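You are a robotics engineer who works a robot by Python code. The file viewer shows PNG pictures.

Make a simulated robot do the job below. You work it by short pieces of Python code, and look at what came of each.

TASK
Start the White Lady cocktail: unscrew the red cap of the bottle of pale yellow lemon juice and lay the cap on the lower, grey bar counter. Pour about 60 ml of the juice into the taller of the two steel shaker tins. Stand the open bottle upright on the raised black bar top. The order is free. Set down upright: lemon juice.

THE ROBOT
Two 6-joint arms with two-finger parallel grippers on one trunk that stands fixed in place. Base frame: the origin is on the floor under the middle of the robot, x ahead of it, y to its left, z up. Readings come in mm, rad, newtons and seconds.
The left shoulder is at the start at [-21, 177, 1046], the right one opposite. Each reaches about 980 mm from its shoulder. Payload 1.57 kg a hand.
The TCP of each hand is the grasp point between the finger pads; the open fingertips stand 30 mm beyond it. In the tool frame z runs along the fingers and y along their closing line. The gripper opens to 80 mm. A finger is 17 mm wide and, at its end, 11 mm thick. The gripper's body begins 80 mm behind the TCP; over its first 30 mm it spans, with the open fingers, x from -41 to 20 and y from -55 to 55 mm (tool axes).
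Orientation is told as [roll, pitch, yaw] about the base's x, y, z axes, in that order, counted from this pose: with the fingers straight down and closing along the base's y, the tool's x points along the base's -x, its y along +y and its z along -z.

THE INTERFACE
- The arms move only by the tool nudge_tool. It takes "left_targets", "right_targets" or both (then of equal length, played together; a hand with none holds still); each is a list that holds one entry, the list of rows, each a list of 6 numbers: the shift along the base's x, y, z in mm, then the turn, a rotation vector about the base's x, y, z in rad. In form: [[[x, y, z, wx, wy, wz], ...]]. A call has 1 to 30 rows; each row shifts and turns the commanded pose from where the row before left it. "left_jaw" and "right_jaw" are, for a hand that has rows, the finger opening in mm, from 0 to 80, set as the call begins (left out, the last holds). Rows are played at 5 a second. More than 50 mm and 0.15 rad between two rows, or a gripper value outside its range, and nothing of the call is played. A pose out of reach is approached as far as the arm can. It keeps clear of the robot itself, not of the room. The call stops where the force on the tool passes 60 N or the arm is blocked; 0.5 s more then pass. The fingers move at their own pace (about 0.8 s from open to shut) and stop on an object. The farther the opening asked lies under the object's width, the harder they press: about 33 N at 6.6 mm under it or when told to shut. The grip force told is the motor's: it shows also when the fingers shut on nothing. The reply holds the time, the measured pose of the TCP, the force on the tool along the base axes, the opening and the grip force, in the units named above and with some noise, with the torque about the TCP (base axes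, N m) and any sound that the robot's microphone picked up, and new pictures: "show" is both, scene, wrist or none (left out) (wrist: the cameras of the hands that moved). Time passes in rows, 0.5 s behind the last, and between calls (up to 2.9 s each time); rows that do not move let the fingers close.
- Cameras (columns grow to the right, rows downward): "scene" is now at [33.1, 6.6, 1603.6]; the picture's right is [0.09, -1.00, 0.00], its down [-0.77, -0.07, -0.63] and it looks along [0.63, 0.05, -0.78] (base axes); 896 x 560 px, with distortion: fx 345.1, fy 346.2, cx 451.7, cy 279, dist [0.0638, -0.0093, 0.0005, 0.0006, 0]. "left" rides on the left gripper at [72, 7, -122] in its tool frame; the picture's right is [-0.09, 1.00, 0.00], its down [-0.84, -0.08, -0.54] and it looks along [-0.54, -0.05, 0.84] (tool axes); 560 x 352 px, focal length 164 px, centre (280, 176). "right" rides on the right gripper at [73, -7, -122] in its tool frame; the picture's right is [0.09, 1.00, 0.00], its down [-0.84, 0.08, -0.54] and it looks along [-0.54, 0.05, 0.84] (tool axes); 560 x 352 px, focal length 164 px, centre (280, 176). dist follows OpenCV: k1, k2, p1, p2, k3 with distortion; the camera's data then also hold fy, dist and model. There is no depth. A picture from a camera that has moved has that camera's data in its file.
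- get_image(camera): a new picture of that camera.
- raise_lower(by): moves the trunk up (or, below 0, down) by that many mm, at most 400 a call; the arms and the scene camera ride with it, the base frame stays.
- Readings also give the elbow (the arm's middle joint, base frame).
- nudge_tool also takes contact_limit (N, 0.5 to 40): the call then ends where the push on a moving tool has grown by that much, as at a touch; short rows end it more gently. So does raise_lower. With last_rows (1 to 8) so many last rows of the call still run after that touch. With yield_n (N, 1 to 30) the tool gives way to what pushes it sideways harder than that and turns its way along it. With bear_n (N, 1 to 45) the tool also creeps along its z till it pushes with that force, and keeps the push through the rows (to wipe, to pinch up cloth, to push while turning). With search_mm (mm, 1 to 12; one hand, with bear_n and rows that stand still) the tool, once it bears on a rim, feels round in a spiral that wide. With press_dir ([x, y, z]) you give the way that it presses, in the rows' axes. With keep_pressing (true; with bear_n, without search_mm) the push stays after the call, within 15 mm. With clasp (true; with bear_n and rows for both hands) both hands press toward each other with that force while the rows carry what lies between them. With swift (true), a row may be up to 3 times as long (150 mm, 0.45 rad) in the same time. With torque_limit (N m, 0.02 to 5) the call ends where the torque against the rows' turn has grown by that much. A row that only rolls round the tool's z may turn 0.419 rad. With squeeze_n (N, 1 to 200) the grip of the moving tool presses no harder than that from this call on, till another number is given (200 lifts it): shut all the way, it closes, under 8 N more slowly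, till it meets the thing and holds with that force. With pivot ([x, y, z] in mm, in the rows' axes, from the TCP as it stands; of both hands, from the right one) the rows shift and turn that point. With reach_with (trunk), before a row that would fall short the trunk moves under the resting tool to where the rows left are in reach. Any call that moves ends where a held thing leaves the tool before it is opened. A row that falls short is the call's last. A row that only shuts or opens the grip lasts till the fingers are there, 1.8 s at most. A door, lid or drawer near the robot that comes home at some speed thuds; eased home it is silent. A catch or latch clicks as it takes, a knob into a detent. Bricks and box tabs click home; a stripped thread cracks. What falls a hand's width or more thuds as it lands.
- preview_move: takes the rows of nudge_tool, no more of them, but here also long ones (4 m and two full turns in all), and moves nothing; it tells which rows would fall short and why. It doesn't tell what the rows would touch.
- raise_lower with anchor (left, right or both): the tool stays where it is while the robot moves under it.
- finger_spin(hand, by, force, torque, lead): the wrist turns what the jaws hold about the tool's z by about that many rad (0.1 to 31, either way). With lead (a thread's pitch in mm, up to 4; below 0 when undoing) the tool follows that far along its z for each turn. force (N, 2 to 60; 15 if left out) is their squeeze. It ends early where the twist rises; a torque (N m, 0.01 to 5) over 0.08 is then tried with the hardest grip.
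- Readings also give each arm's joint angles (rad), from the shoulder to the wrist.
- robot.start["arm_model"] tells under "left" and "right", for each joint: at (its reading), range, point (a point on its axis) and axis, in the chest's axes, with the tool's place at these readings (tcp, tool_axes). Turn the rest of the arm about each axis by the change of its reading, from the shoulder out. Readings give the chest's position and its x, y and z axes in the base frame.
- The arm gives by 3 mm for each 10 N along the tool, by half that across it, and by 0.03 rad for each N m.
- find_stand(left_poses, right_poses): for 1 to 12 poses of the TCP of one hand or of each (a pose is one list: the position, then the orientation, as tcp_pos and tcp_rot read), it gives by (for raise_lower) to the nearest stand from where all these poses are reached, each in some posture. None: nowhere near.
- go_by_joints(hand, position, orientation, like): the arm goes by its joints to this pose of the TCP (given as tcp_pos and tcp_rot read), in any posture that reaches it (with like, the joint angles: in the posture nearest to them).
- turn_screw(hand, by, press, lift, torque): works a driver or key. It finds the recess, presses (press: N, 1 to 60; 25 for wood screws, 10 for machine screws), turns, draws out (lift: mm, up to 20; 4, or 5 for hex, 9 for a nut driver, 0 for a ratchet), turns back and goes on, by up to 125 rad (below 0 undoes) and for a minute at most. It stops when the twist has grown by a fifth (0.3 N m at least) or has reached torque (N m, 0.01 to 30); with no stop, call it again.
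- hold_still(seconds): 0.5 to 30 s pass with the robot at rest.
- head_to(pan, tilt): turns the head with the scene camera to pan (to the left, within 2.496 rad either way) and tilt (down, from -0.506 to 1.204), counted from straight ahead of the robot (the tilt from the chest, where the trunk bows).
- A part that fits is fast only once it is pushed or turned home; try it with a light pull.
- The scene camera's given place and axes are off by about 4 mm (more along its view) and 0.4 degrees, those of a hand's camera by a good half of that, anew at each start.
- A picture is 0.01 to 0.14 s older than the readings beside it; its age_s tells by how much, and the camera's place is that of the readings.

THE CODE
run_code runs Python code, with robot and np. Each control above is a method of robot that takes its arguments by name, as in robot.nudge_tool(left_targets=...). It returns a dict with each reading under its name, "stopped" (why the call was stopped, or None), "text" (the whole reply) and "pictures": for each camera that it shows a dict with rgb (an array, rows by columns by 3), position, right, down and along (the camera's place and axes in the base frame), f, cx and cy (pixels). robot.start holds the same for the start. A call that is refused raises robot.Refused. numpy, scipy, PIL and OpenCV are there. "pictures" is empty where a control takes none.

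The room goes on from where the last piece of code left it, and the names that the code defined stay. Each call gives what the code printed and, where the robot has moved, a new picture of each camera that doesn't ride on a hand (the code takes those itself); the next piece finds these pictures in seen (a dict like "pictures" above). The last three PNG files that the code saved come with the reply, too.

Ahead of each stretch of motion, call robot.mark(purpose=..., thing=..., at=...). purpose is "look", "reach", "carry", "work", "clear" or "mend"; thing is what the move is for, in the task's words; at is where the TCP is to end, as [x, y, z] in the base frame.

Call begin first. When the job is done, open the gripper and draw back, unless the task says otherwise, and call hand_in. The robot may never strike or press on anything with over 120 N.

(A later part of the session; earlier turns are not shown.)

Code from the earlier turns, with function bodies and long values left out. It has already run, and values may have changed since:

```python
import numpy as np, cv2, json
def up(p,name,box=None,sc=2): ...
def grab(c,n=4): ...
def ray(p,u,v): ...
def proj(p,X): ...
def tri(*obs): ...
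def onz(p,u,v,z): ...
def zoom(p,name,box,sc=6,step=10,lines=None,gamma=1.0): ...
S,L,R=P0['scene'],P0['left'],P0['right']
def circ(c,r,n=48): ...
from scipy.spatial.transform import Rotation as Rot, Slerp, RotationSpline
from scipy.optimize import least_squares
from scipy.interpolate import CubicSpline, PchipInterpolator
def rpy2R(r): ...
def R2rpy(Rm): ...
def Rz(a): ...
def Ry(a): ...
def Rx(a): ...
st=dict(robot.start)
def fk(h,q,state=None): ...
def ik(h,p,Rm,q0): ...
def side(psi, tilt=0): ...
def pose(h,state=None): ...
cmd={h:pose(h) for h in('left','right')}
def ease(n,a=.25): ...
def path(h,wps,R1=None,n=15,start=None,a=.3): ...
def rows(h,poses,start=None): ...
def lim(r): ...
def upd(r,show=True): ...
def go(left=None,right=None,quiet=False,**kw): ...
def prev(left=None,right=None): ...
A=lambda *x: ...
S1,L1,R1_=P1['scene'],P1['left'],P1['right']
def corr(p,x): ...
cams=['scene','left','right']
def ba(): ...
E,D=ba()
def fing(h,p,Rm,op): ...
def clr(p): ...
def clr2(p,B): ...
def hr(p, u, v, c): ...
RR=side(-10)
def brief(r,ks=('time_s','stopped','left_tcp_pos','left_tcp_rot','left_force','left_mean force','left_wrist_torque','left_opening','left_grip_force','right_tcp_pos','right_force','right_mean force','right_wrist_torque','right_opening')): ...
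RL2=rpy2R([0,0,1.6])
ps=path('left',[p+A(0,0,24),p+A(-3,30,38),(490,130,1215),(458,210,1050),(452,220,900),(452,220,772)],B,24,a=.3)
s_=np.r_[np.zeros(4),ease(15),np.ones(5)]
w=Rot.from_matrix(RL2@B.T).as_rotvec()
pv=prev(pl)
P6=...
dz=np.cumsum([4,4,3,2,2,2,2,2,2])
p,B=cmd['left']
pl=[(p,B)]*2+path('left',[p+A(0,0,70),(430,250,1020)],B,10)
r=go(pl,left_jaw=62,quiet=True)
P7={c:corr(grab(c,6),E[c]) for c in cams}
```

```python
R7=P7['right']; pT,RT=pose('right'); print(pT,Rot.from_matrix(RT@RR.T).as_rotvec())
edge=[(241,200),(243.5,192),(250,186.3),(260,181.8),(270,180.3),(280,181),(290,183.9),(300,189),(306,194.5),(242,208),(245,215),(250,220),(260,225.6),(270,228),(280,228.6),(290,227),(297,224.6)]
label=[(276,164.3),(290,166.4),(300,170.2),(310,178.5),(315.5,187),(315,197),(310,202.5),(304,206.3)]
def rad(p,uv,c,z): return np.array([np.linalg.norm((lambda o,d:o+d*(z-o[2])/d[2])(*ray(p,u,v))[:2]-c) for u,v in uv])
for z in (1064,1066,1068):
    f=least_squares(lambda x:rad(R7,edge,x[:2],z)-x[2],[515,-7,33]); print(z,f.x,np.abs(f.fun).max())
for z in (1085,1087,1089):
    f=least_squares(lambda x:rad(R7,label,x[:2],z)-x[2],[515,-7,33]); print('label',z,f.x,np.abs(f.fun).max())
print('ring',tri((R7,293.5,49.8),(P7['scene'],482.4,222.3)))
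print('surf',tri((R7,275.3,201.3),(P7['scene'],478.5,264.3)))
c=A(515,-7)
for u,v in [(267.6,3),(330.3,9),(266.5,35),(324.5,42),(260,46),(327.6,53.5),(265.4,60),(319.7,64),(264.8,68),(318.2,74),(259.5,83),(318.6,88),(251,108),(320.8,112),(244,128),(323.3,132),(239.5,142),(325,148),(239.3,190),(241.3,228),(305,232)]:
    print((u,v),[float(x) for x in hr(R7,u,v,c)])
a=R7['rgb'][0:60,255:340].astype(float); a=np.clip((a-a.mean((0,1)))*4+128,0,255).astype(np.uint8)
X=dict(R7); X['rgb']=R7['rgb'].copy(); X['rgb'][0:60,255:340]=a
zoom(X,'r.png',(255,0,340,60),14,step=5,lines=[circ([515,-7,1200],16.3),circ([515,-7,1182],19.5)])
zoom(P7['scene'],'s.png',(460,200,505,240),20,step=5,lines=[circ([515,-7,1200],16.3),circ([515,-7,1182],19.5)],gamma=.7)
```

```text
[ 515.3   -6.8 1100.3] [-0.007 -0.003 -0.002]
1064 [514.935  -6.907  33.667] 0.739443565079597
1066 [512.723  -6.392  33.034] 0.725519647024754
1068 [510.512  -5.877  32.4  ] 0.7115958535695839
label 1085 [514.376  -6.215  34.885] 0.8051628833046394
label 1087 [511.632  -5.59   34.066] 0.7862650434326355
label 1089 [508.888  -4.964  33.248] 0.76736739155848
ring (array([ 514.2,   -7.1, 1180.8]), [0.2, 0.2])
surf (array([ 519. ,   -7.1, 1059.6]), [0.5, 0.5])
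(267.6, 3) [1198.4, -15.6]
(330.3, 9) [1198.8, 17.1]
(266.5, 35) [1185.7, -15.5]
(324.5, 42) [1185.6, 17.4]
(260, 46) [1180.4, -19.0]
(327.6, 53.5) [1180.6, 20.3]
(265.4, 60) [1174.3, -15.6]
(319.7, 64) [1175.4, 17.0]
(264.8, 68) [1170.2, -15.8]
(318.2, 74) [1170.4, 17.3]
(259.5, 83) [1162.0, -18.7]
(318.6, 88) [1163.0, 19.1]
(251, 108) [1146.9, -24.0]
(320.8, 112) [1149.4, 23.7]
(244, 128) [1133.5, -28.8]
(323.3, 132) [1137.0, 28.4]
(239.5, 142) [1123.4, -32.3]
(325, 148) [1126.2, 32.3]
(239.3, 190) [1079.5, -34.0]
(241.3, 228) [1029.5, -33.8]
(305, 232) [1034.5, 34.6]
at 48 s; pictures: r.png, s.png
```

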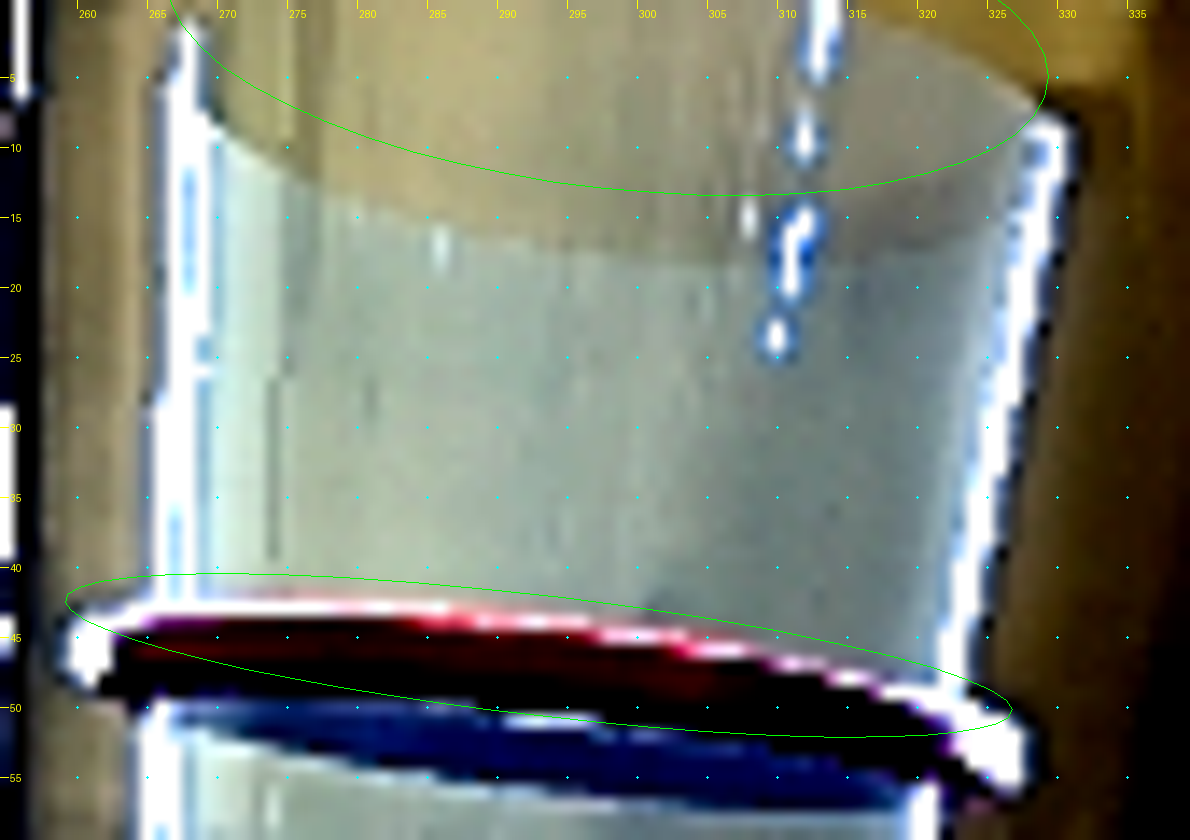

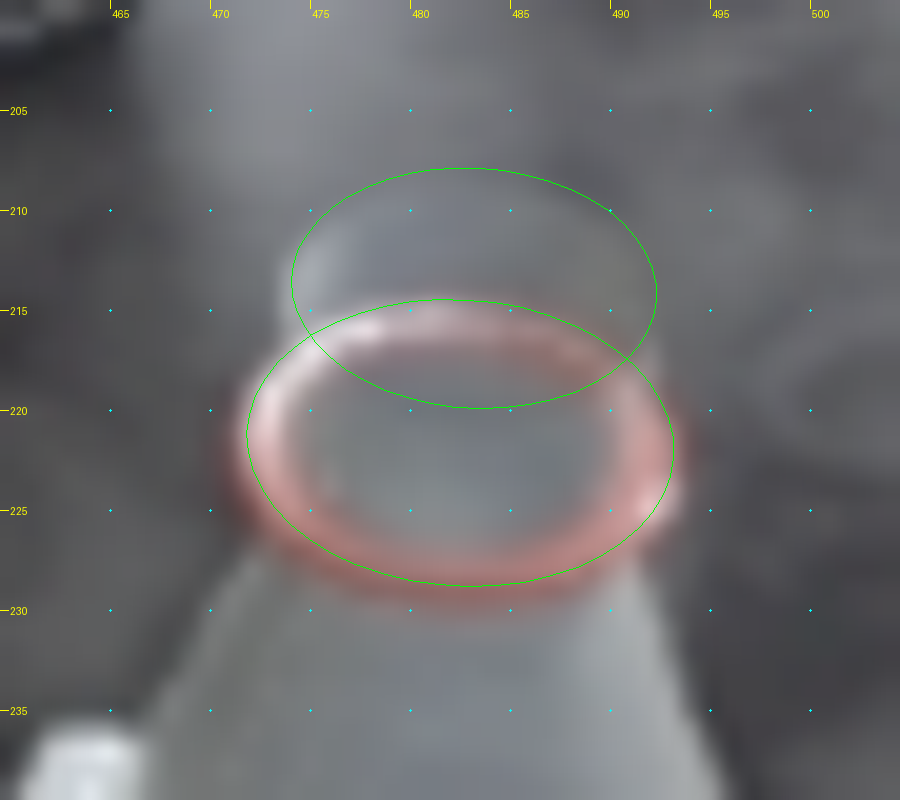

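```python
# bottle frame: origin on the axis at the bottom, z up the axis, x along the fingers
ax_=A(514.2,-7.6,1181)-A(514.9,-7.0,1064); ax_/=np.linalg.norm(ax_)
ex=RR[:,2]-ax_*(RR[:,2]@ax_); ex/=np.linalg.norm(ex); MB=np.stack([ex,np.cross(ax_,ex),ax_],1)
OB=A(514.9,-7.0,1064)-ax_*86
def camM(p): return np.array([p['right'],p['down'],p['along']]).T
B_in_cam=(camM(R7).T@(OB-R7['position']),camM(R7).T@MB)
B_in_tool=(RT.T@(OB-pT),RT.T@MB); print(B_in_tool)
def bottle_from_cam(p): return p['position']+camM(p)@B_in_cam[0], camM(p)@B_in_cam[1]
def bottle_from_tool(p,Rm): return p+Rm@B_in_tool[0], Rm@B_in_tool[1]
prof_h=[0,3,8,130,139,147,157,170,185,192,220]; prof_r=[29,32.5,34.2,34.2,33.7,32.3,28.6,23.9,18.7,16.4,16.4]
rout=lambda h:np.interp(h,prof_h,prof_r)
WALL=.9; HB=2
hh=np.arange(HB+.25,220,.5); rin=rout(hh)-WALL
def vol(theta,zrel):
    # zrel: surface height over the bottle frame's origin
    if theta<1e-4: return float((np.pi*rin**2*np.clip((zrel-hh)/.5+.5,0,1)).sum()*.5/1000)
    d=np.clip((zrel-hh*np.cos(theta))/np.sin(theta)/rin,-1,1)
    return float((rin**2*(np.pi-np.arccos(d)+d*np.sqrt(1-d*d))).sum()*.5/1000)
lipz=lambda th:220*np.cos(th)-rin[-1]*np.sin(th)
V0=vol(0,86.3); print('V0',V0)
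for t in range(66,86): print(t,round(vol(np.radians(t),lipz(np.radians(t))),1),round(vol(np.radians(t),lipz(np.radians(t))+1),1))
TIN=D['tallrim']
lines=[circ(TIN,47),circ([TIN[0],TIN[1],981],33)]
zoom(R7,'r.png',(190,55,270,160),9,lines=lines)
zoom(P7['scene'],'s.png',(420,115,500,215),9,lines=lines)
```

```text
(array([-122.292,   -1.053,   -0.455]), array([[ 0.001,  0.013,  1.   ],
       [-0.002, -1.   ,  0.013],
       [ 1.   , -0.002, -0.001]]))
V0 292.33905180006377
66 551.8 556.1
67 546.5 551.1
68 540.6 545.5
69 534.0 539.3
70 526.7 532.4
71 518.5 524.6
72 509.3 515.9
73 499.0 506.0
74 487.2 494.8
75 473.7 482.0
76 458.3 467.2
77 440.3 450.1
78 419.5 430.1
79 396.7 407.8
80 372.5 383.9
81 347.3 359.0
82 321.6 333.4
83 295.4 307.3
84 269.1 280.9
85 242.7 254.5
at 48 s; pictures: r.png, s.png
```

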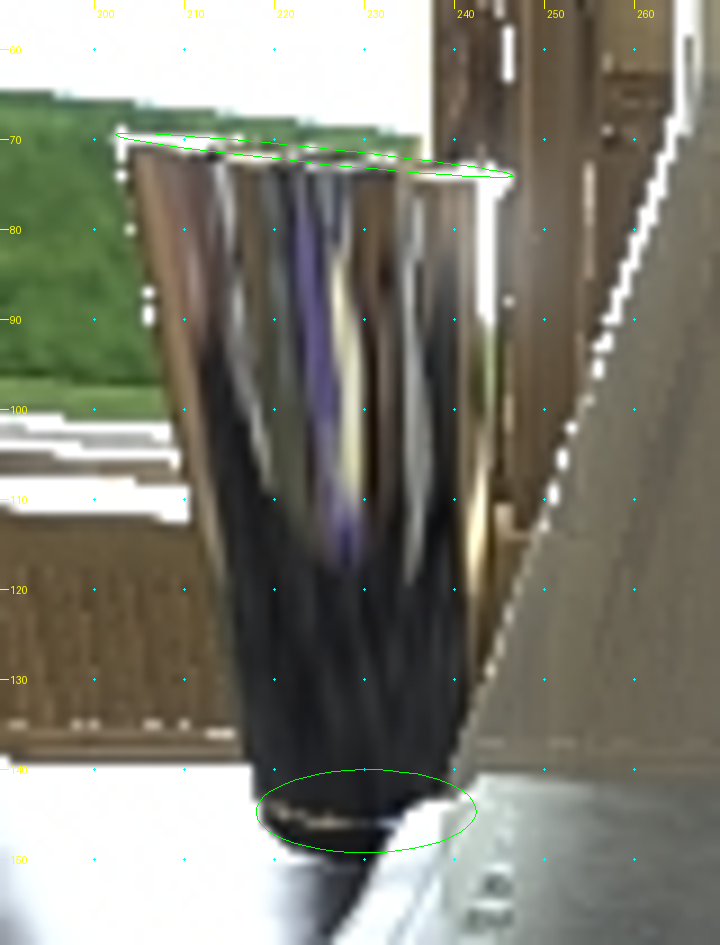

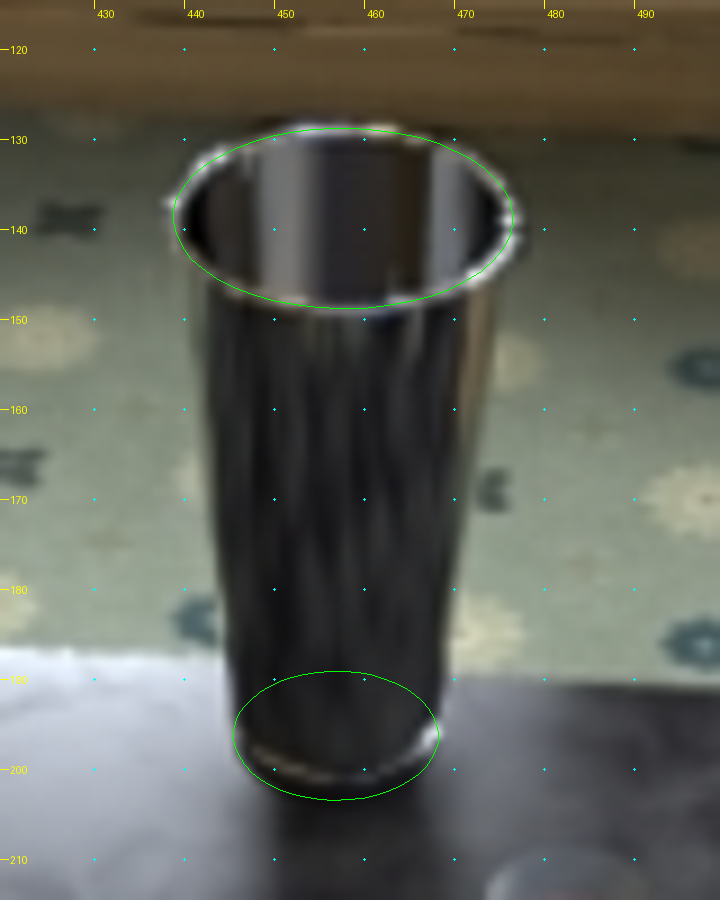

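```python
PSI=-8; BETA=-2
def MBof(th,psi=PSI,beta=BETA): return Rz(np.radians(psi))@Rx(-np.radians(th))@Rz(np.radians(beta))
def tool_of_lip(lip,M):
    dn=A(0,0,-1)-M[:,2]*(-M[2,2]); dn/=np.linalg.norm(dn)
    o=lip-dn*16.4-M[:,2]*220
    Rm=M@B_in_tool[1].T
    return o-Rm@B_in_tool[0],Rm
dirp=Rz(np.radians(PSI))@A(0,1,0)
LIP=A(848,64,1154+23)-12*dirp
an=np.linspace(0,2*np.pi,36,endpoint=False)
cloud=np.array([[rout(h)*np.cos(a),rout(h)*np.sin(a),h] for h in np.r_[0,3,np.arange(8,221,4)] for a in an]+[[19.8*np.cos(a),19.8*np.sin(a),203] for a in an])
hand=np.array([[x,y,z] for x in(-9,9) for y in(-52,52) for z in range(-80,31,10)]+[[x,y,z] for x in(-45,0,45) for y in(-58,0,58) for z in range(-280,-79,20)]+[[100,y,z] for y in(-30,20) for z in(-150,-95)])
def dcyl(P,x,y,r_,zt): return np.hypot(np.maximum(np.hypot(P[:,0]-x,P[:,1]-y)-r_,0),np.maximum(P[:,2]-zt,0)).min()
def clr3(p,Rm):
    o,M=bottle_from_tool(p,Rm); P=np.r_[o+cloud@M.T,p+hand@Rm.T]
    return [dcyl(P,848,64,48,1155),dcyl(P,667,-160,47,1111),dcyl(P,705,318,50,1100),np.hypot(np.maximum(595-P[:,0],0),np.maximum(P[:,2]-977,0)).min()]
cmd['right']=(pT,RT)
pe,Re=tool_of_lip(LIP,MBof(77)); print(pe)
N=30
ps=path('right',[(540,-8,1150),(640,-14,1190),(760,-36,1196),pe],RT,N,a=.35)
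u=np.r_[np.zeros(4),ease(26,.4)]
pr=[]
for (p,_),t in zip(ps,u):
    M=MBof(77*t,-10+2*t,BETA*t); Rm=M@B_in_tool[1].T
    e0=Rot.from_matrix(RT@(MBof(0,-10,0)@B_in_tool[1].T).T).as_rotvec()
    pr.append((p,Rot.from_rotvec(e0*(1-t)).as_matrix()@Rm))
for (p,Rm),t in zip(pr,u): print(p.round(0),round(77*t,1),np.round(clr3(p,Rm),0))
_=prev(right=pr)
_=prev(right=pr[4::5]+[tool_of_lip(LIP,MBof(t)) for t in (82,85,87,89,91,93)])
q,e=ik('right',*tool_of_lip(LIP,MBof(87)),[-0.248,0.759,0,1.837,-1.744,0.429,-2.762]); print(q)
```

```text
[ 833.134  -45.784 1170.545]
[ 516.   -7. 1102.] 0.0 [247. 116. 267.  46.]
[ 517.   -7. 1105.] 0.0 [246. 115. 267.  46.]
[ 519.   -7. 1112.] 0.0 [244. 113. 266.  46.]
[ 522.   -7. 1120.] 0.0 [241. 111. 265.  47.]
[ 526.   -7. 1130.] 0.3 [236. 108. 263.  50.]
[ 532.   -8. 1140.] 1.3 [231. 105. 262.  53.]
[ 539.   -8. 1149.] 2.8 [223. 102. 261.  57.]
[ 549.   -8. 1157.] 4.9 [214.  99. 259.  61.]
[ 561.   -9. 1165.] 7.5 [202.  93. 257.  66.]
[ 576.  -10. 1173.] 10.6 [187.  80. 254.  71.]
[ 592.  -11. 1179.] 14.1 [172.  65. 253.  76.]
[ 609.  -12. 1184.] 17.8 [156.  50. 251.  82.]
[ 626.  -13. 1188.] 21.8 [140.  36. 250.  87.]
[ 642.  -14. 1190.] 26.0 [124.  23. 249.  91.]
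[ 658.  -16. 1192.] 30.2 [110.  11. 244.  94.]
[ 674.  -19. 1193.] 34.3 [ 96.   1. 239.  99.]
[ 690.  -22. 1194.] 38.5 [ 82.   3. 235. 103.]
[ 706.  -25. 1195.] 42.7 [ 69.   3. 233. 108.]
[ 722.  -29. 1195.] 46.8 [ 58.   2. 231. 113.]
[ 738.  -32. 1196.] 51.0 [ 48.   5. 231. 119.]
[ 754.  -35. 1196.] 55.2 [ 41.  13. 228. 124.]
[ 769.  -37. 1195.] 59.2 [ 37.  23. 223. 130.]
[ 783.  -39. 1193.] 62.9 [ 35.  33. 216. 133.]
[ 795.  -41. 1189.] 66.4 [ 35.  43. 210. 134.]
[ 806.  -43. 1184.] 69.5 [ 28.  52. 205. 130.]
[ 816.  -44. 1179.] 72.1 [ 21.  60. 201. 126.]
[ 823.  -45. 1176.] 74.2 [ 16.  62. 199. 123.]
[ 829.  -45. 1173.] 75.7 [ 12.  61. 198. 121.]
[ 832.  -46. 1171.] 76.7 [ 10.  60. 197. 119.]
[ 833.  -46. 1171.] 77.0 [  9.  59. 197. 119.]
R (np.float64(17.7), np.float64(0.073))
every row is in reach
R (np.float64(84.0), np.float64(0.366))
every row is in reach
[-0.254  0.757  0.     1.79  -1.846  0.411 -2.838]
at 48 s; pictures: scene
```

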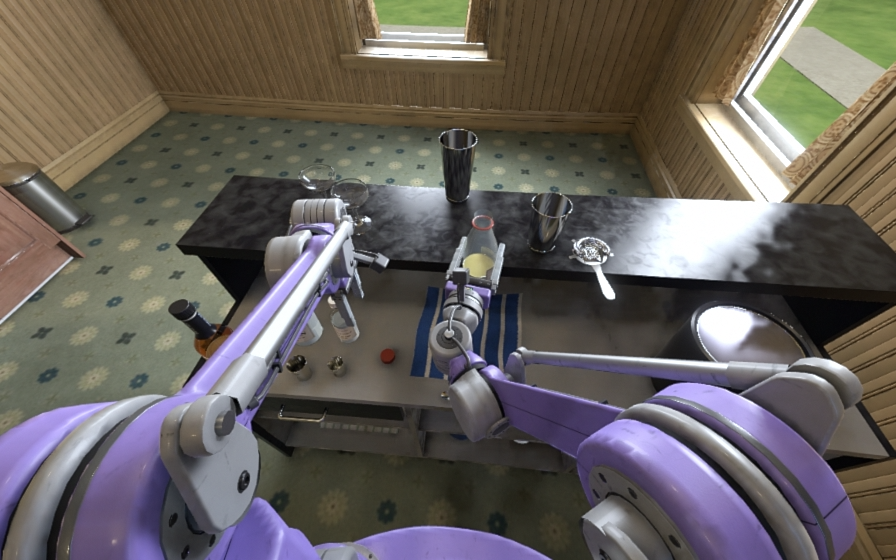

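```python
LIP=A(848,64,1154+25)-12*dirp
pe,Re=tool_of_lip(LIP+A(0,0,3),MBof(77))
P=np.array([pT,(545,-3,1148),(640,4,1182),(740,-6,1196),(800,-30,1193),pe]); d=np.r_[0,np.cumsum(np.linalg.norm(np.diff(P,axis=0),axis=1))]
f=PchipInterpolator(d/d[-1],P)
t=(np.arange(30)+.5)/30; v=np.sin(np.pi/2*np.clip(t/.25,0,1))*np.sin(np.pi/2*np.clip((1-t)/.75,0,1))**1.5; s_=np.cumsum(v)/v.sum()
u=np.r_[np.zeros(9),ease(21,.45)]
pr=[]
for x,t in zip(s_,u):
    M=MBof(77*t,-10+2*t,BETA*t); Rm=M@B_in_tool[1].T
    pr.append((f(x),Rot.from_rotvec(e0*(1-t)).as_matrix()@Rm))
for (p,Rm),t in list(zip(pr,u))[8:]: print(p.round(0),round(77*t,1),np.round(clr3(p,Rm),0))
_=prev(right=pr)
```

```text
[ 615.    3. 1176.] 0.0 [148.  86. 234.  77.]
[ 636.    4. 1181.] 0.5 [127.  85. 231.  82.]
[ 655.    4. 1185.] 1.8 [108.  80. 225.  85.]
[ 675.    2. 1189.] 4.0 [ 90.  74. 220.  88.]
[ 694.    1. 1192.] 7.0 [ 72.  68. 219.  90.]
[ 713.   -2. 1194.] 10.7 [ 56.  63. 219.  92.]
[ 730.   -4. 1196.] 15.0 [ 41.  59. 222.  93.]
[ 745.   -7. 1196.] 19.8 [ 28.  56. 222.  94.]
[ 760.  -12. 1196.] 25.0 [ 19.  53. 223.  96.]
[ 773.  -17. 1195.] 30.3 [ 14.  50. 221.  98.]
[ 785.  -23. 1194.] 35.8 [ 14.  50. 220. 101.]
[ 795.  -28. 1193.] 41.2 [ 13.  51. 220. 105.]
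[ 804.  -32. 1192.] 46.7 [ 13.  54. 220. 110.]
[ 812.  -35. 1190.] 52.0 [ 17.  57. 220. 114.]
[ 818.  -38. 1186.] 57.2 [ 22.  61. 214. 118.]
[ 823.  -41. 1183.] 62.0 [ 25.  65. 208. 122.]
[ 827.  -42. 1180.] 66.3 [ 22.  68. 204. 126.]
[ 829.  -44. 1178.] 70.0 [ 19.  70. 202. 124.]
[ 831.  -45. 1177.] 73.0 [ 17.  65. 200. 124.]
[ 832.  -45. 1176.] 75.2 [ 15.  62. 199. 124.]
[ 833.  -46. 1176.] 76.5 [ 14.  60. 199. 124.]
[ 833.  -46. 1176.] 77.0 [ 13.  59. 199. 124.]
R (np.float64(22.5), np.float64(0.095))
every row is in reach
at 48 s; pictures: scene
```

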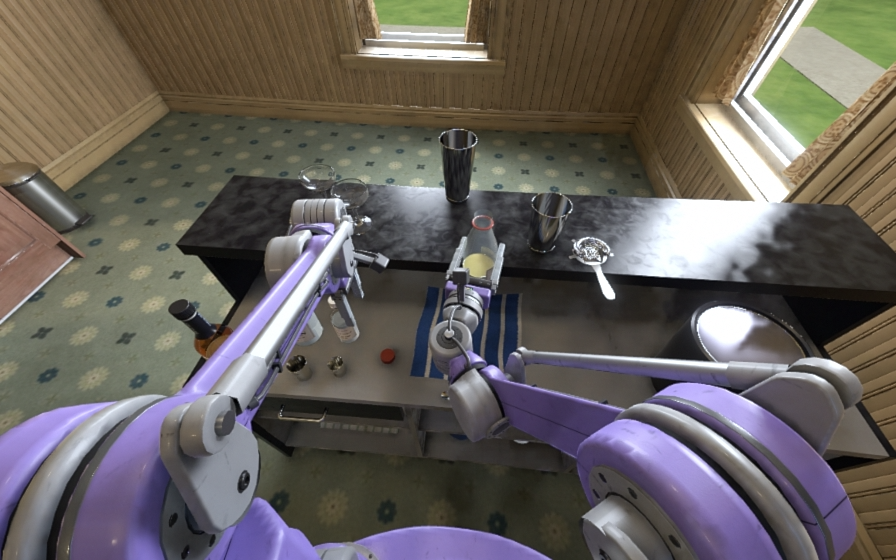

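```python
P=np.array([pT,(545,-7,1148),(640,-8,1184),(740,-22,1200),(800,-43,1198),pe]); d=np.r_[0,np.cumsum(np.linalg.norm(np.diff(P,axis=0),axis=1))]
f=PchipInterpolator(d/d[-1],P)
pr=[(f(x),Rm) for x,(_,Rm) in zip(s_,pr)]
C=np.array([clr3(*x) for x in pr]); print(C[:,0].round(0),C[:,1].round(0))
pv=prev(right=pr)
if 'every row' in pv['text'] and C[:,1].min()>30 and C[:24,0].min()>20:
    robot.mark(purpose='carry',thing='open bottle of lemon juice, to the taller shaker tin',at=pe.round(0).tolist())
    r=go(right=pr)
    P8={c:corr(grab(c),E[c]) for c in ['scene','right']}
    up(P8['right'],'r.png',sc=2.5); zoom(P8['scene'],'s.png',(420,85,580,215),8)
```

```text
[246. 244. 239. 231. 221. 208. 190. 170. 149. 129. 111.  94.  77.  62.  49.  38.  31.  29.  28.  26.  26.  27.  29.  30.  25.  21.  18.  15.  14.  13.] [115. 113. 109. 104.  99.  93.  87.  82.  79.  74.  68.  61.  54.  49.  45.  42.  40.  39.  41.  45.  50.  55.  60.  64.  68.  68.  64.  62.  60.  59.]
R (np.float64(22.4), np.float64(0.095))
every row is in reach
time_s: 54.3
left_tcp_pos: [430.4, 250.3, 1019.4]
left_tcp_rot: [-0.003, -0.002, 1.606]
left_force: [0.1, 0.2, 0.0]
left_wrist_torque: [-0.03, 0.02, -0.01]
left_opening: 61.1
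left_grip_force: 0.1
left_joint angles: [0.168, 0.131, 0.0, 1.939, 0.01, 1.496, 1.438]
left_elbow: [47.3, 181.8, 1380.2]
right_tcp_pos: [833.6, -46.4, 1175.5]
right_tcp_rot: [1.602, 0.215, -1.715]
right_force: [0.6, 0.4, -2.6]
right_wrist_torque: [0.16, 0.0, -0.01]
right_opening: 66.3
right_grip_force: 33.1
right_joint angles: [-0.255, 0.773, 0.0, 1.813, -1.827, 0.419, -2.679]
right_elbow: [230.6, -116.9, 1273.4]
right joints allow a turn about the tool's z of: [5.585, -0.349]
trunk travel left (down, up): [-325.0, 3.0]
chest position: [-49.8, 0.1, 1047.5]
chest axes: [[0.9973, 0.0, -0.0732], [0.0, 1.0, 0.0], [0.0732, 0.0, 0.9973]]
head pan, tilt: [0.086, 0.89]
right err [ 0.466 -0.616 -0.045] [ 0.001  0.005 -0.002]
at 54 s; pictures: scene, r.png, s.png
```

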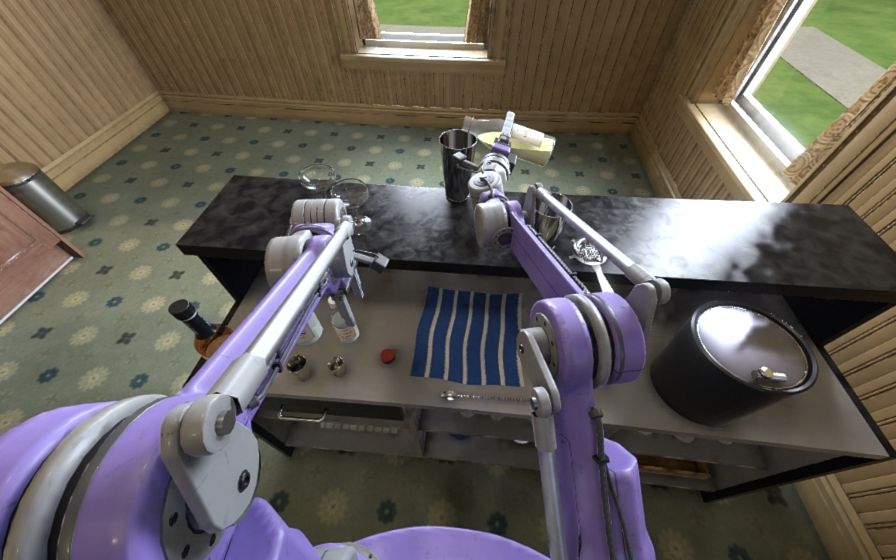

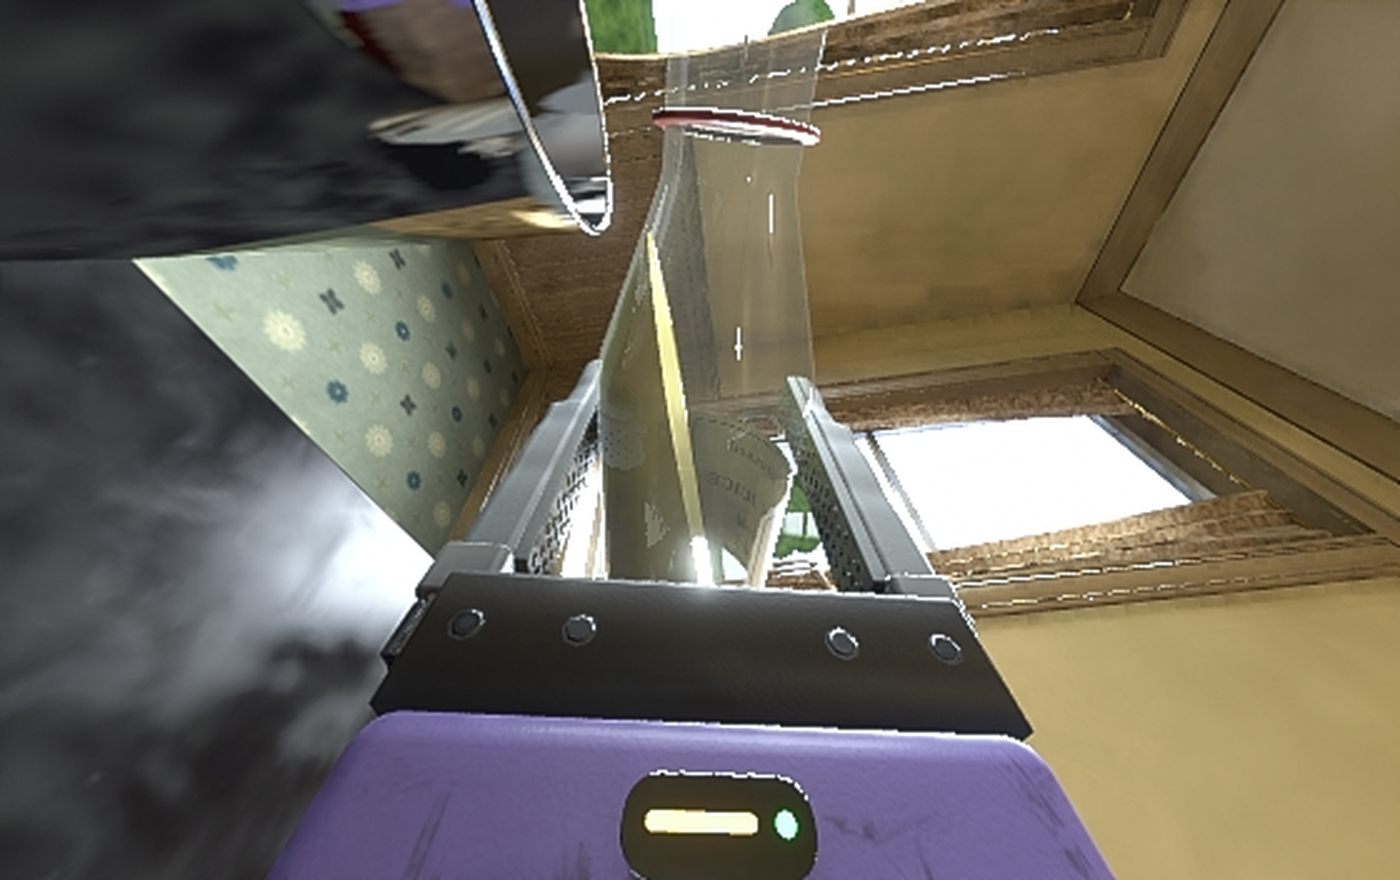

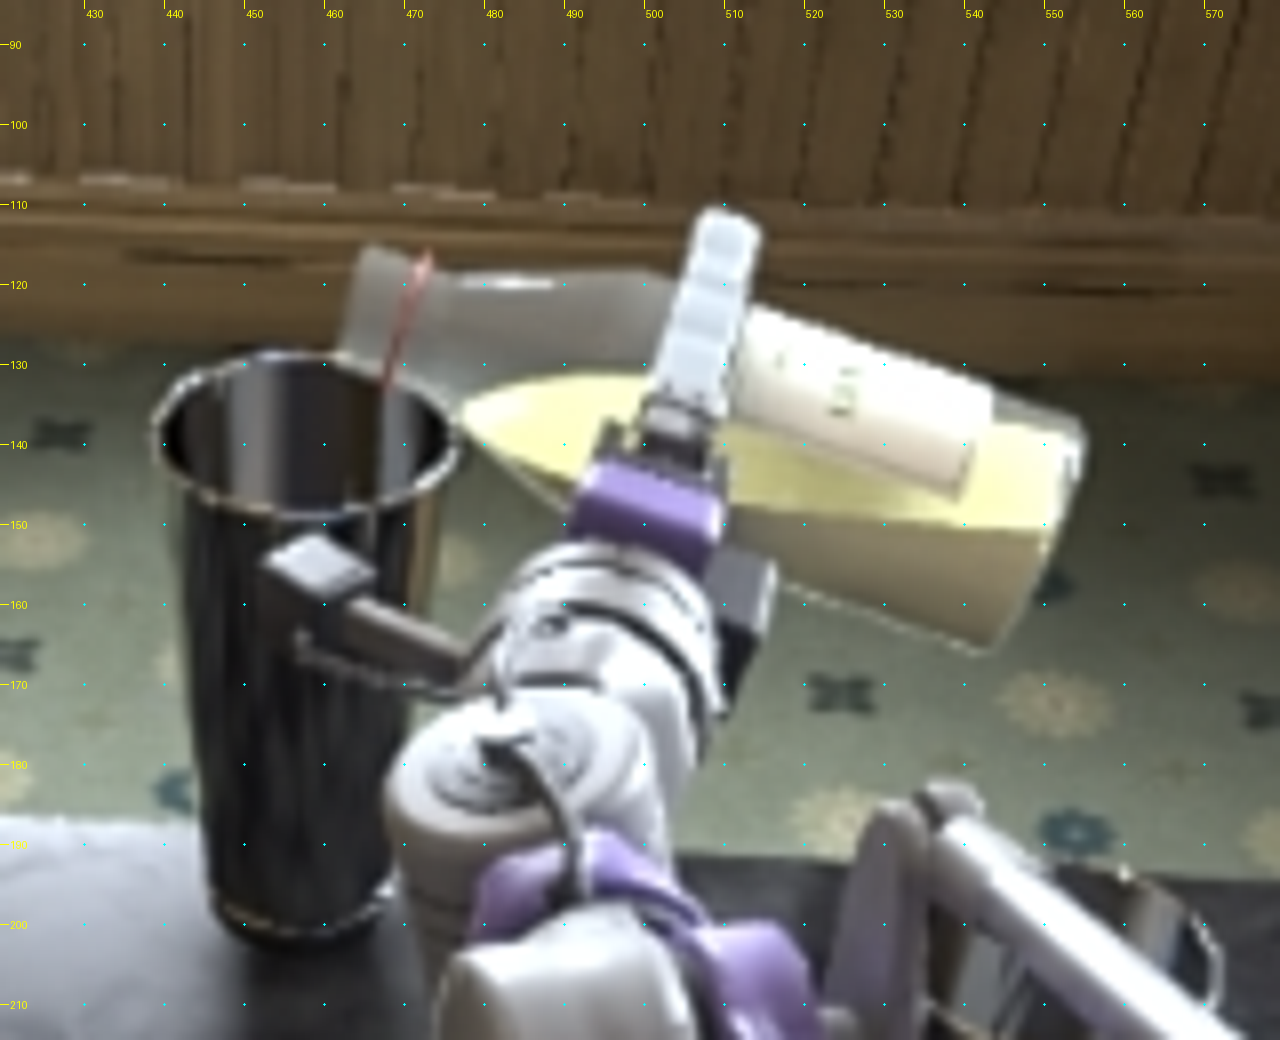

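```python
r=robot.hold_still(seconds=8); upd(r,False); W0=r['right_mean force']; print(W0,r['right_wrist_torque'],r['right_tcp_pos'])
R8=corr(grab('right',6),E['right']); S8=corr(grab('scene',4),E['scene'])
from scipy.optimize import brentq
def surf(o,M,z):
    out=[]
    for sg in(1,-1):
        pts_=[]
        dn=A(0,0,1)-M[:,2]*M[2,2]; s=np.linalg.norm(dn); dn/=s; sd=np.cross(M[:,2],dn)
        for h,rr in zip(hh,rin):
            a=(z-o[2]-h*M[2,2])/s
            if abs(a)<rr: pts_.append(o+M[:,2]*h+dn*a+sg*sd*np.sqrt(rr*rr-a*a))
        out.append(np.array(pts_))
    return out
def ringB(o,M,h,r_): return o+(circ([0,0,h],r_))@M.T
o,M=bottle_from_cam(R8); th=np.arccos(M[2,2]); zr=brentq(lambda z:vol(th,z)-V0,-30,200)
print('theta',np.degrees(th),'surface z',o[2]+zr,'lip',o[2]+lipz(th),'cam',R8['position'])
lines=surf(o,M,o[2]+zr)+[ringB(o,M,202.7,19.6),ringB(o,M,220,16.4),ringB(o,M,107,34.6),circ(TIN,47)]
zoom(R8,'r.png',(170,0,350,240),6,lines=lines)
zoom(R8,'r2.png',(235,80,325,240),9,step=5)
zoom(S8,'s.png',(420,100,570,180),9,lines=lines+[ringB(o,M,3,32.5)])
```

```text
[0.06, -0.04, -3.2] [0.12, -0.02, -0.01] [833.4, -46.3, 1175.6]
theta 76.96756283749346 surface z 1168.8142176485107 lip 1183.0461203190941 cam [ 725.106   42.155 1181.38 ]
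at 62 s; pictures: scene, r.png, r2.png, s.png
```

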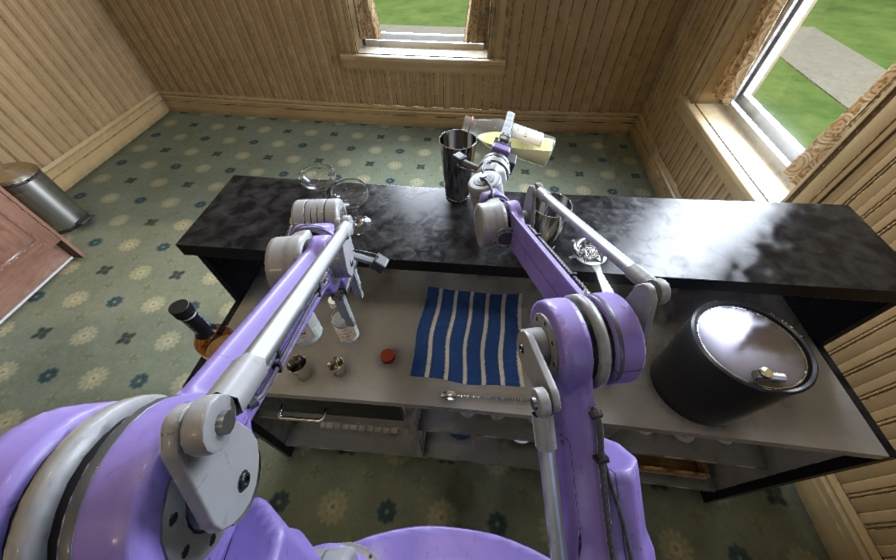

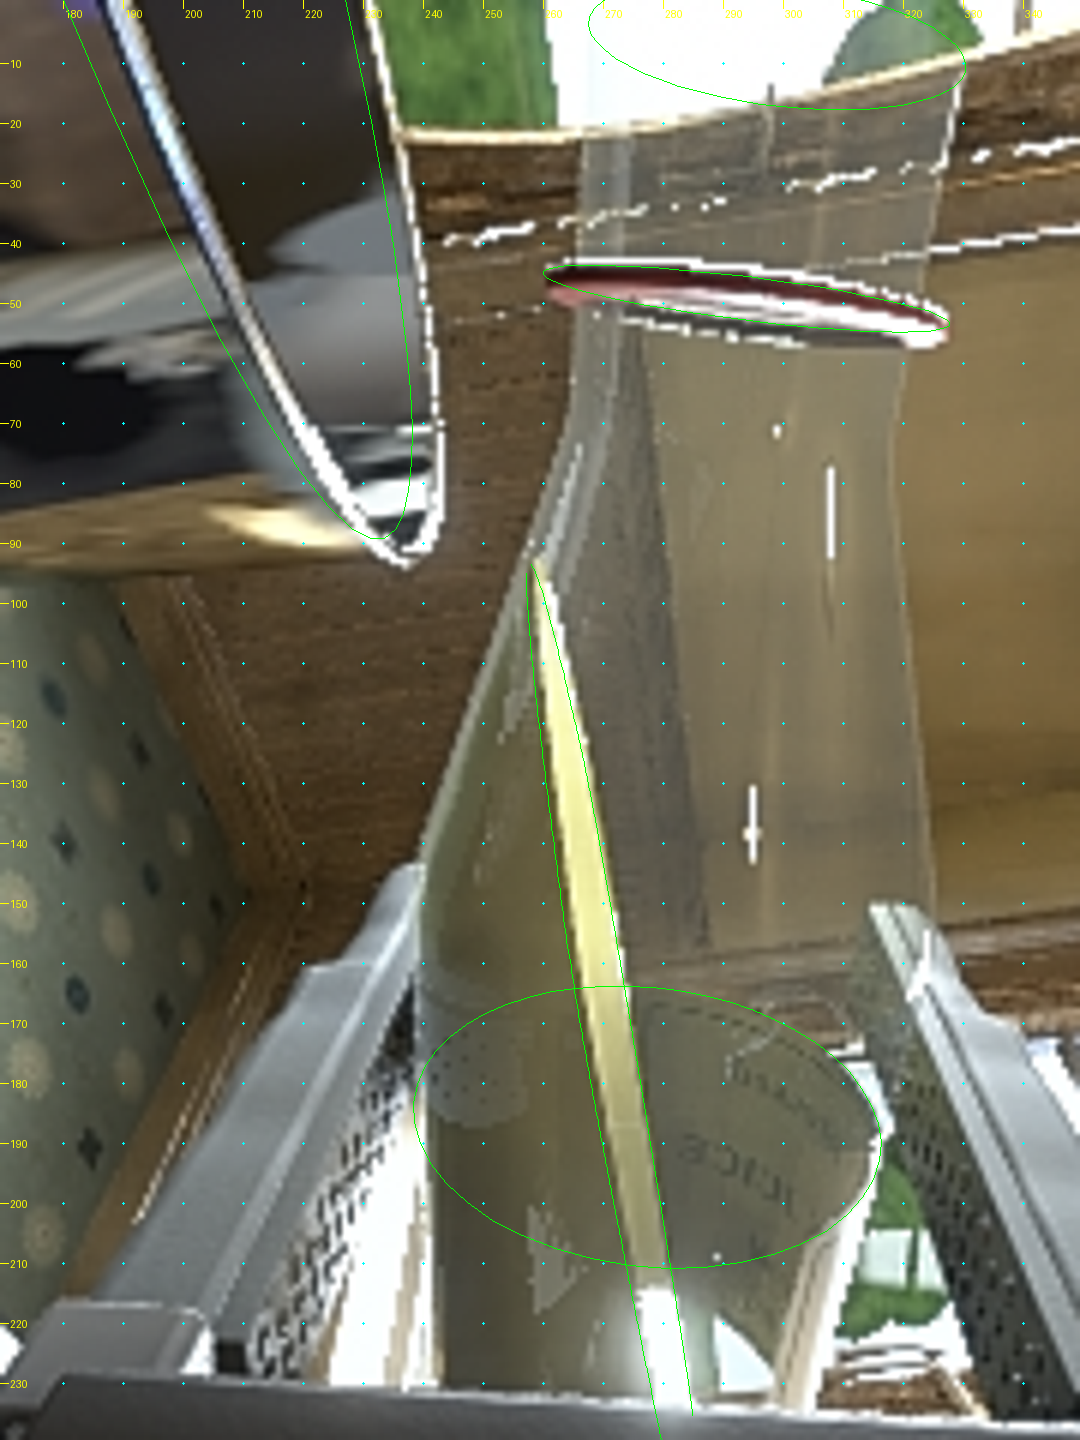

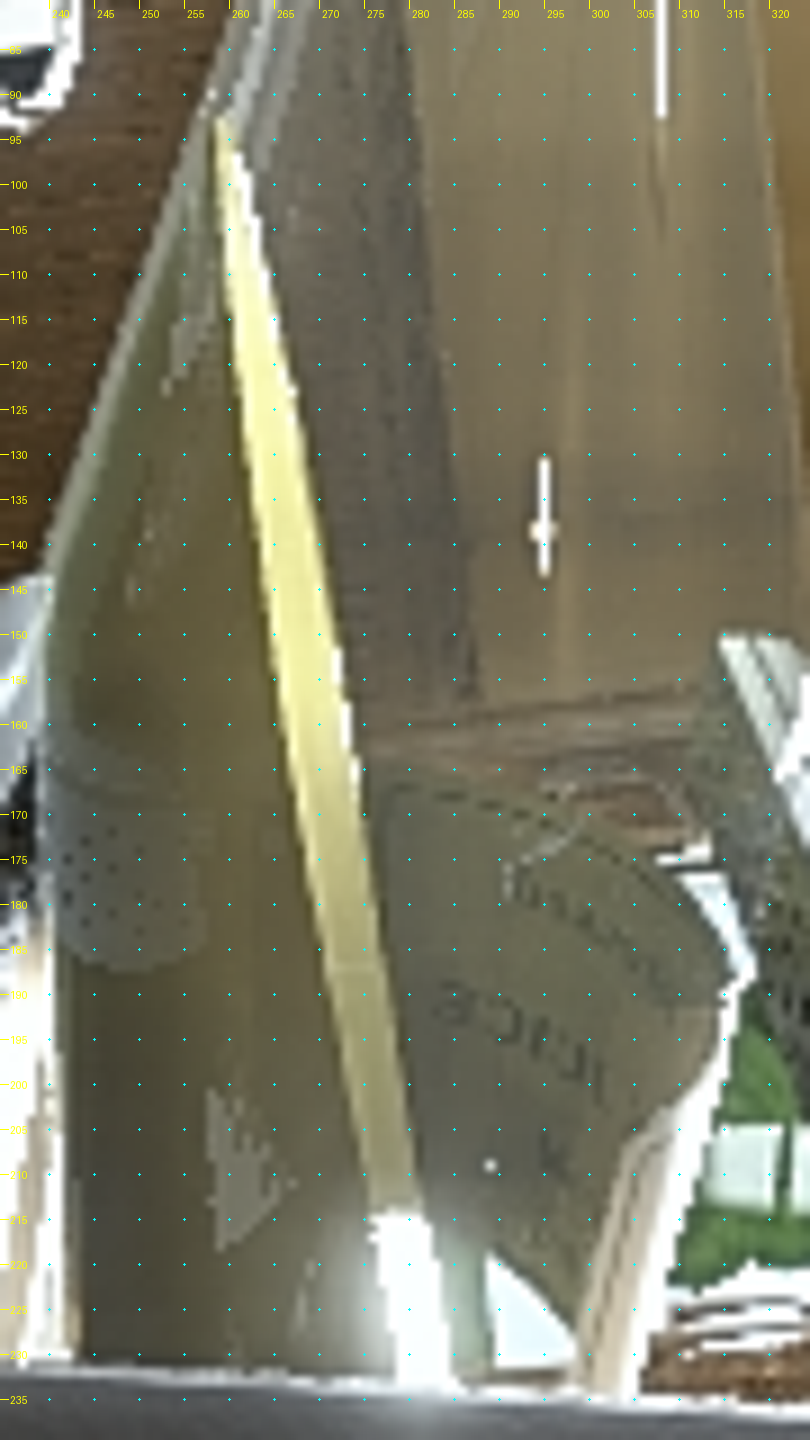

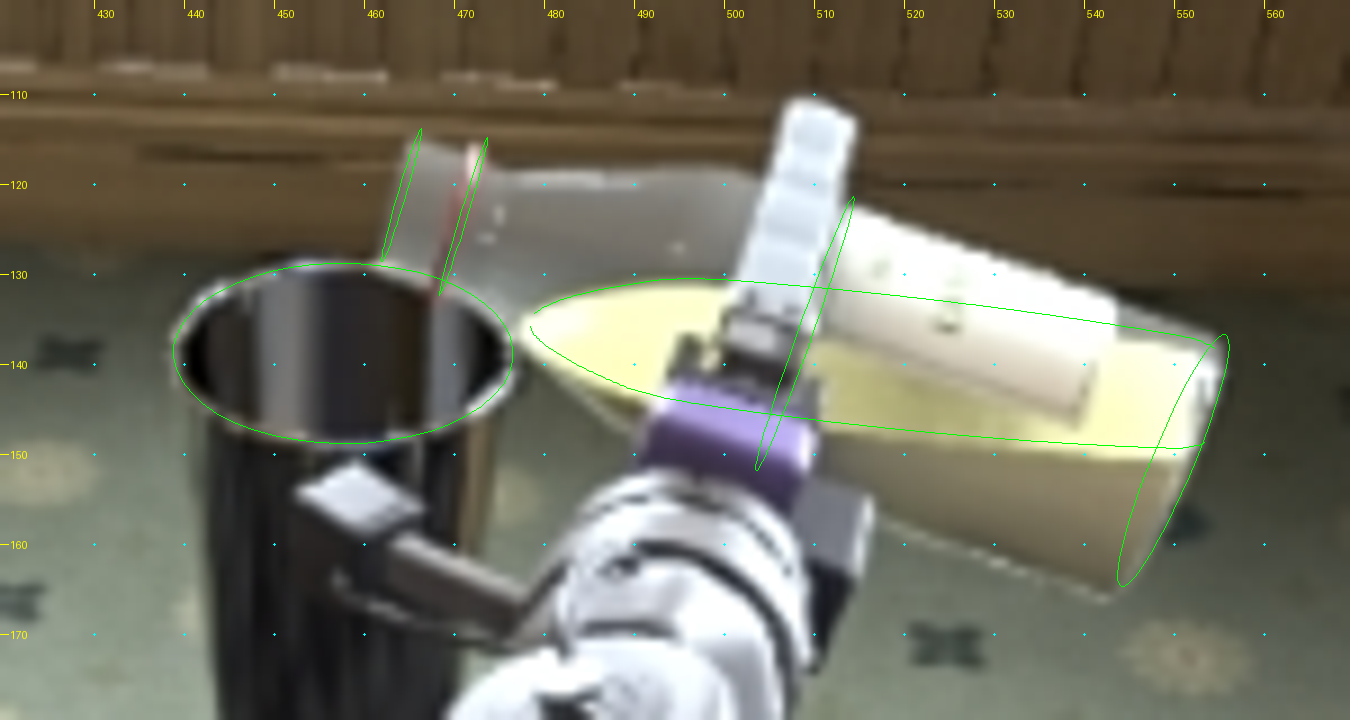

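```python
from scipy.ndimage import map_coordinates
def profile(p,hrange=(70,160),side_=0,zs=None):
    o,M=bottle_from_cam(p); th=np.arccos(M[2,2]); im=p['rgb'].astype(float)
    Vs=np.arange(150,380,2.); out=[]
    dn=A(0,0,1)-M[:,2]*M[2,2]; s=np.linalg.norm(dn); dn/=s; sd=np.cross(M[:,2],dn); sd*=np.sign(sd[0])
    h=np.arange(*hrange,1.); rr=rout(h)-WALL
    zg=np.linspace(-25,60,171); vg=[vol(th,z) for z in zg]
    for V in Vs:
        z=np.interp(V,vg,zg); a=(z-h*M[2,2])/s; w=np.sqrt(np.maximum(rr*rr-a*a,0))
        X=o+np.outer(h,M[:,2])+np.outer(a,dn)+np.outer(w*side_,sd); uv=proj(p,X)
        out.append([map_coordinates(im[...,k],[uv[:,1],uv[:,0]],order=1).mean() for k in range(3)])
    return Vs,np.array(out),np.degrees(th)
def level(p,hrange=(70,160)):
    Vs,c,th=profile(p,hrange,+1); y=(c[:,0]+c[:,1])/2
    g=np.gradient(y); far=Vs[np.argmin(np.convolve(g,np.ones(5)/5,'same'))]
    Vs,c,th=profile(p,hrange,-1); y=(c[:,0]+c[:,1])/2
    g=np.gradient(y); near=Vs[np.argmax(np.convolve(g,np.ones(5)/5,'same'))]
    return round(float(th),2),float(near),float(far)
for hr_ in[(75,100),(100,130),(130,165),(75,165)]: print(hr_,level(R8,hr_))
for t in np.arange(82,87.1,.5): print(t,round(vol(np.radians(t),lipz(np.radians(t))),1))
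rim=[(187.5,0),(193,15),(200,32),(210,52),(220,70),(228,84),(236,92),(241.5,88),(242.6,72),(240.6,50),(237.5,28),(232,4)]
f=least_squares(lambda x:rad(R8,rim,x[:2],x[2])-47,[848,64,1156]); print('tin by hand cam',f.x,np.abs(f.fun).max())
```

```text
(75, 100) (76.97, 298.0, 290.0)
(100, 130) (76.97, 302.0, 298.0)
(130, 165) (76.97, 302.0, 300.0)
(75, 165) (76.97, 302.0, 298.0)
82.0 321.6
82.5 308.5
83.0 295.4
83.5 282.2
84.0 269.1
84.5 255.9
85.0 242.7
85.5 229.6
86.0 216.6
86.5 203.6
87.0 190.8
tin by hand cam [ 843.404   63.2   1158.244] 2.1178521306842413
at 62 s; pictures: none, as the robot has not moved
```

```python
LIP0=LIP+A(0,0,3); LIP=A(845.5,63.5,1181)-12*dirp
pr=[tool_of_lip(LIP0+(LIP-LIP0)*t,MBof(77+7.9*t)) for t in ease(8,.4)]
robot.mark(purpose='work',thing='pour about 60 ml of lemon juice into the taller shaker tin',at=pr[-1][0].round(0).tolist())
r=go(right=pr,quiet=True,show='wrist'); TH=84.9
log=[]
def note(r,p):
    p=corr(p,E['right']); lv=level(p,(100,165)); log.append((r.get('time_s'),lv,p)); print(r.get('time_s'),lv,r.get('right_mean force'),r.get('right_wrist_torque'),[ (k,r[k]) for k in r if 'sound' in k or 'heard' in k]); return lv
note(r,r['pictures']['right'])
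for i in range(4):
    r=robot.hold_still(seconds=.8); upd(r,False)
    lv=note(r,robot.get_image(camera='right')['pictures']['right'])
    if i==0: Sx=corr(robot.get_image(camera='scene')['pictures']['scene'],E['scene'])
    if 215<lv[2]<238 and abs(lv[1]-lv[2])<14:
        r=go(right=[tool_of_lip(LIP,MBof(t)) for t in (83,80.5,79)],quiet=True); TH=79; print('tipped back'); break
ims=[l[2]['rgb'][0:240,180:340] for l in log]
up(np.concatenate(ims,1),'r.png',sc=2.2)
zoom(log[-1][2],'r2.png',(180,0,340,240),6)
zoom(Sx,'s.png',(420,100,570,180),9)
```

```text
64.0 (84.69, 342.0, 314.0) None [0.1, -0.05, -0.01] []
65.3 (84.65, 342.0, 302.0) [-0.53, 0.06, -3.0] [0.14, -0.04, -0.02] []
67.4 (84.65, 342.0, 292.0) [0.02, -0.17, -3.39] [0.06, -0.05, -0.03] []
68.9 (84.65, 342.0, 292.0) [-0.2, 0.03, -3.02] [0.09, -0.06, -0.03] []
70.5 (84.65, 342.0, 290.0) [-0.21, -0.07, -3.12] [0.08, -0.05, 0.02] []
at 71 s; pictures: scene, r.png, r2.png, s.png
```

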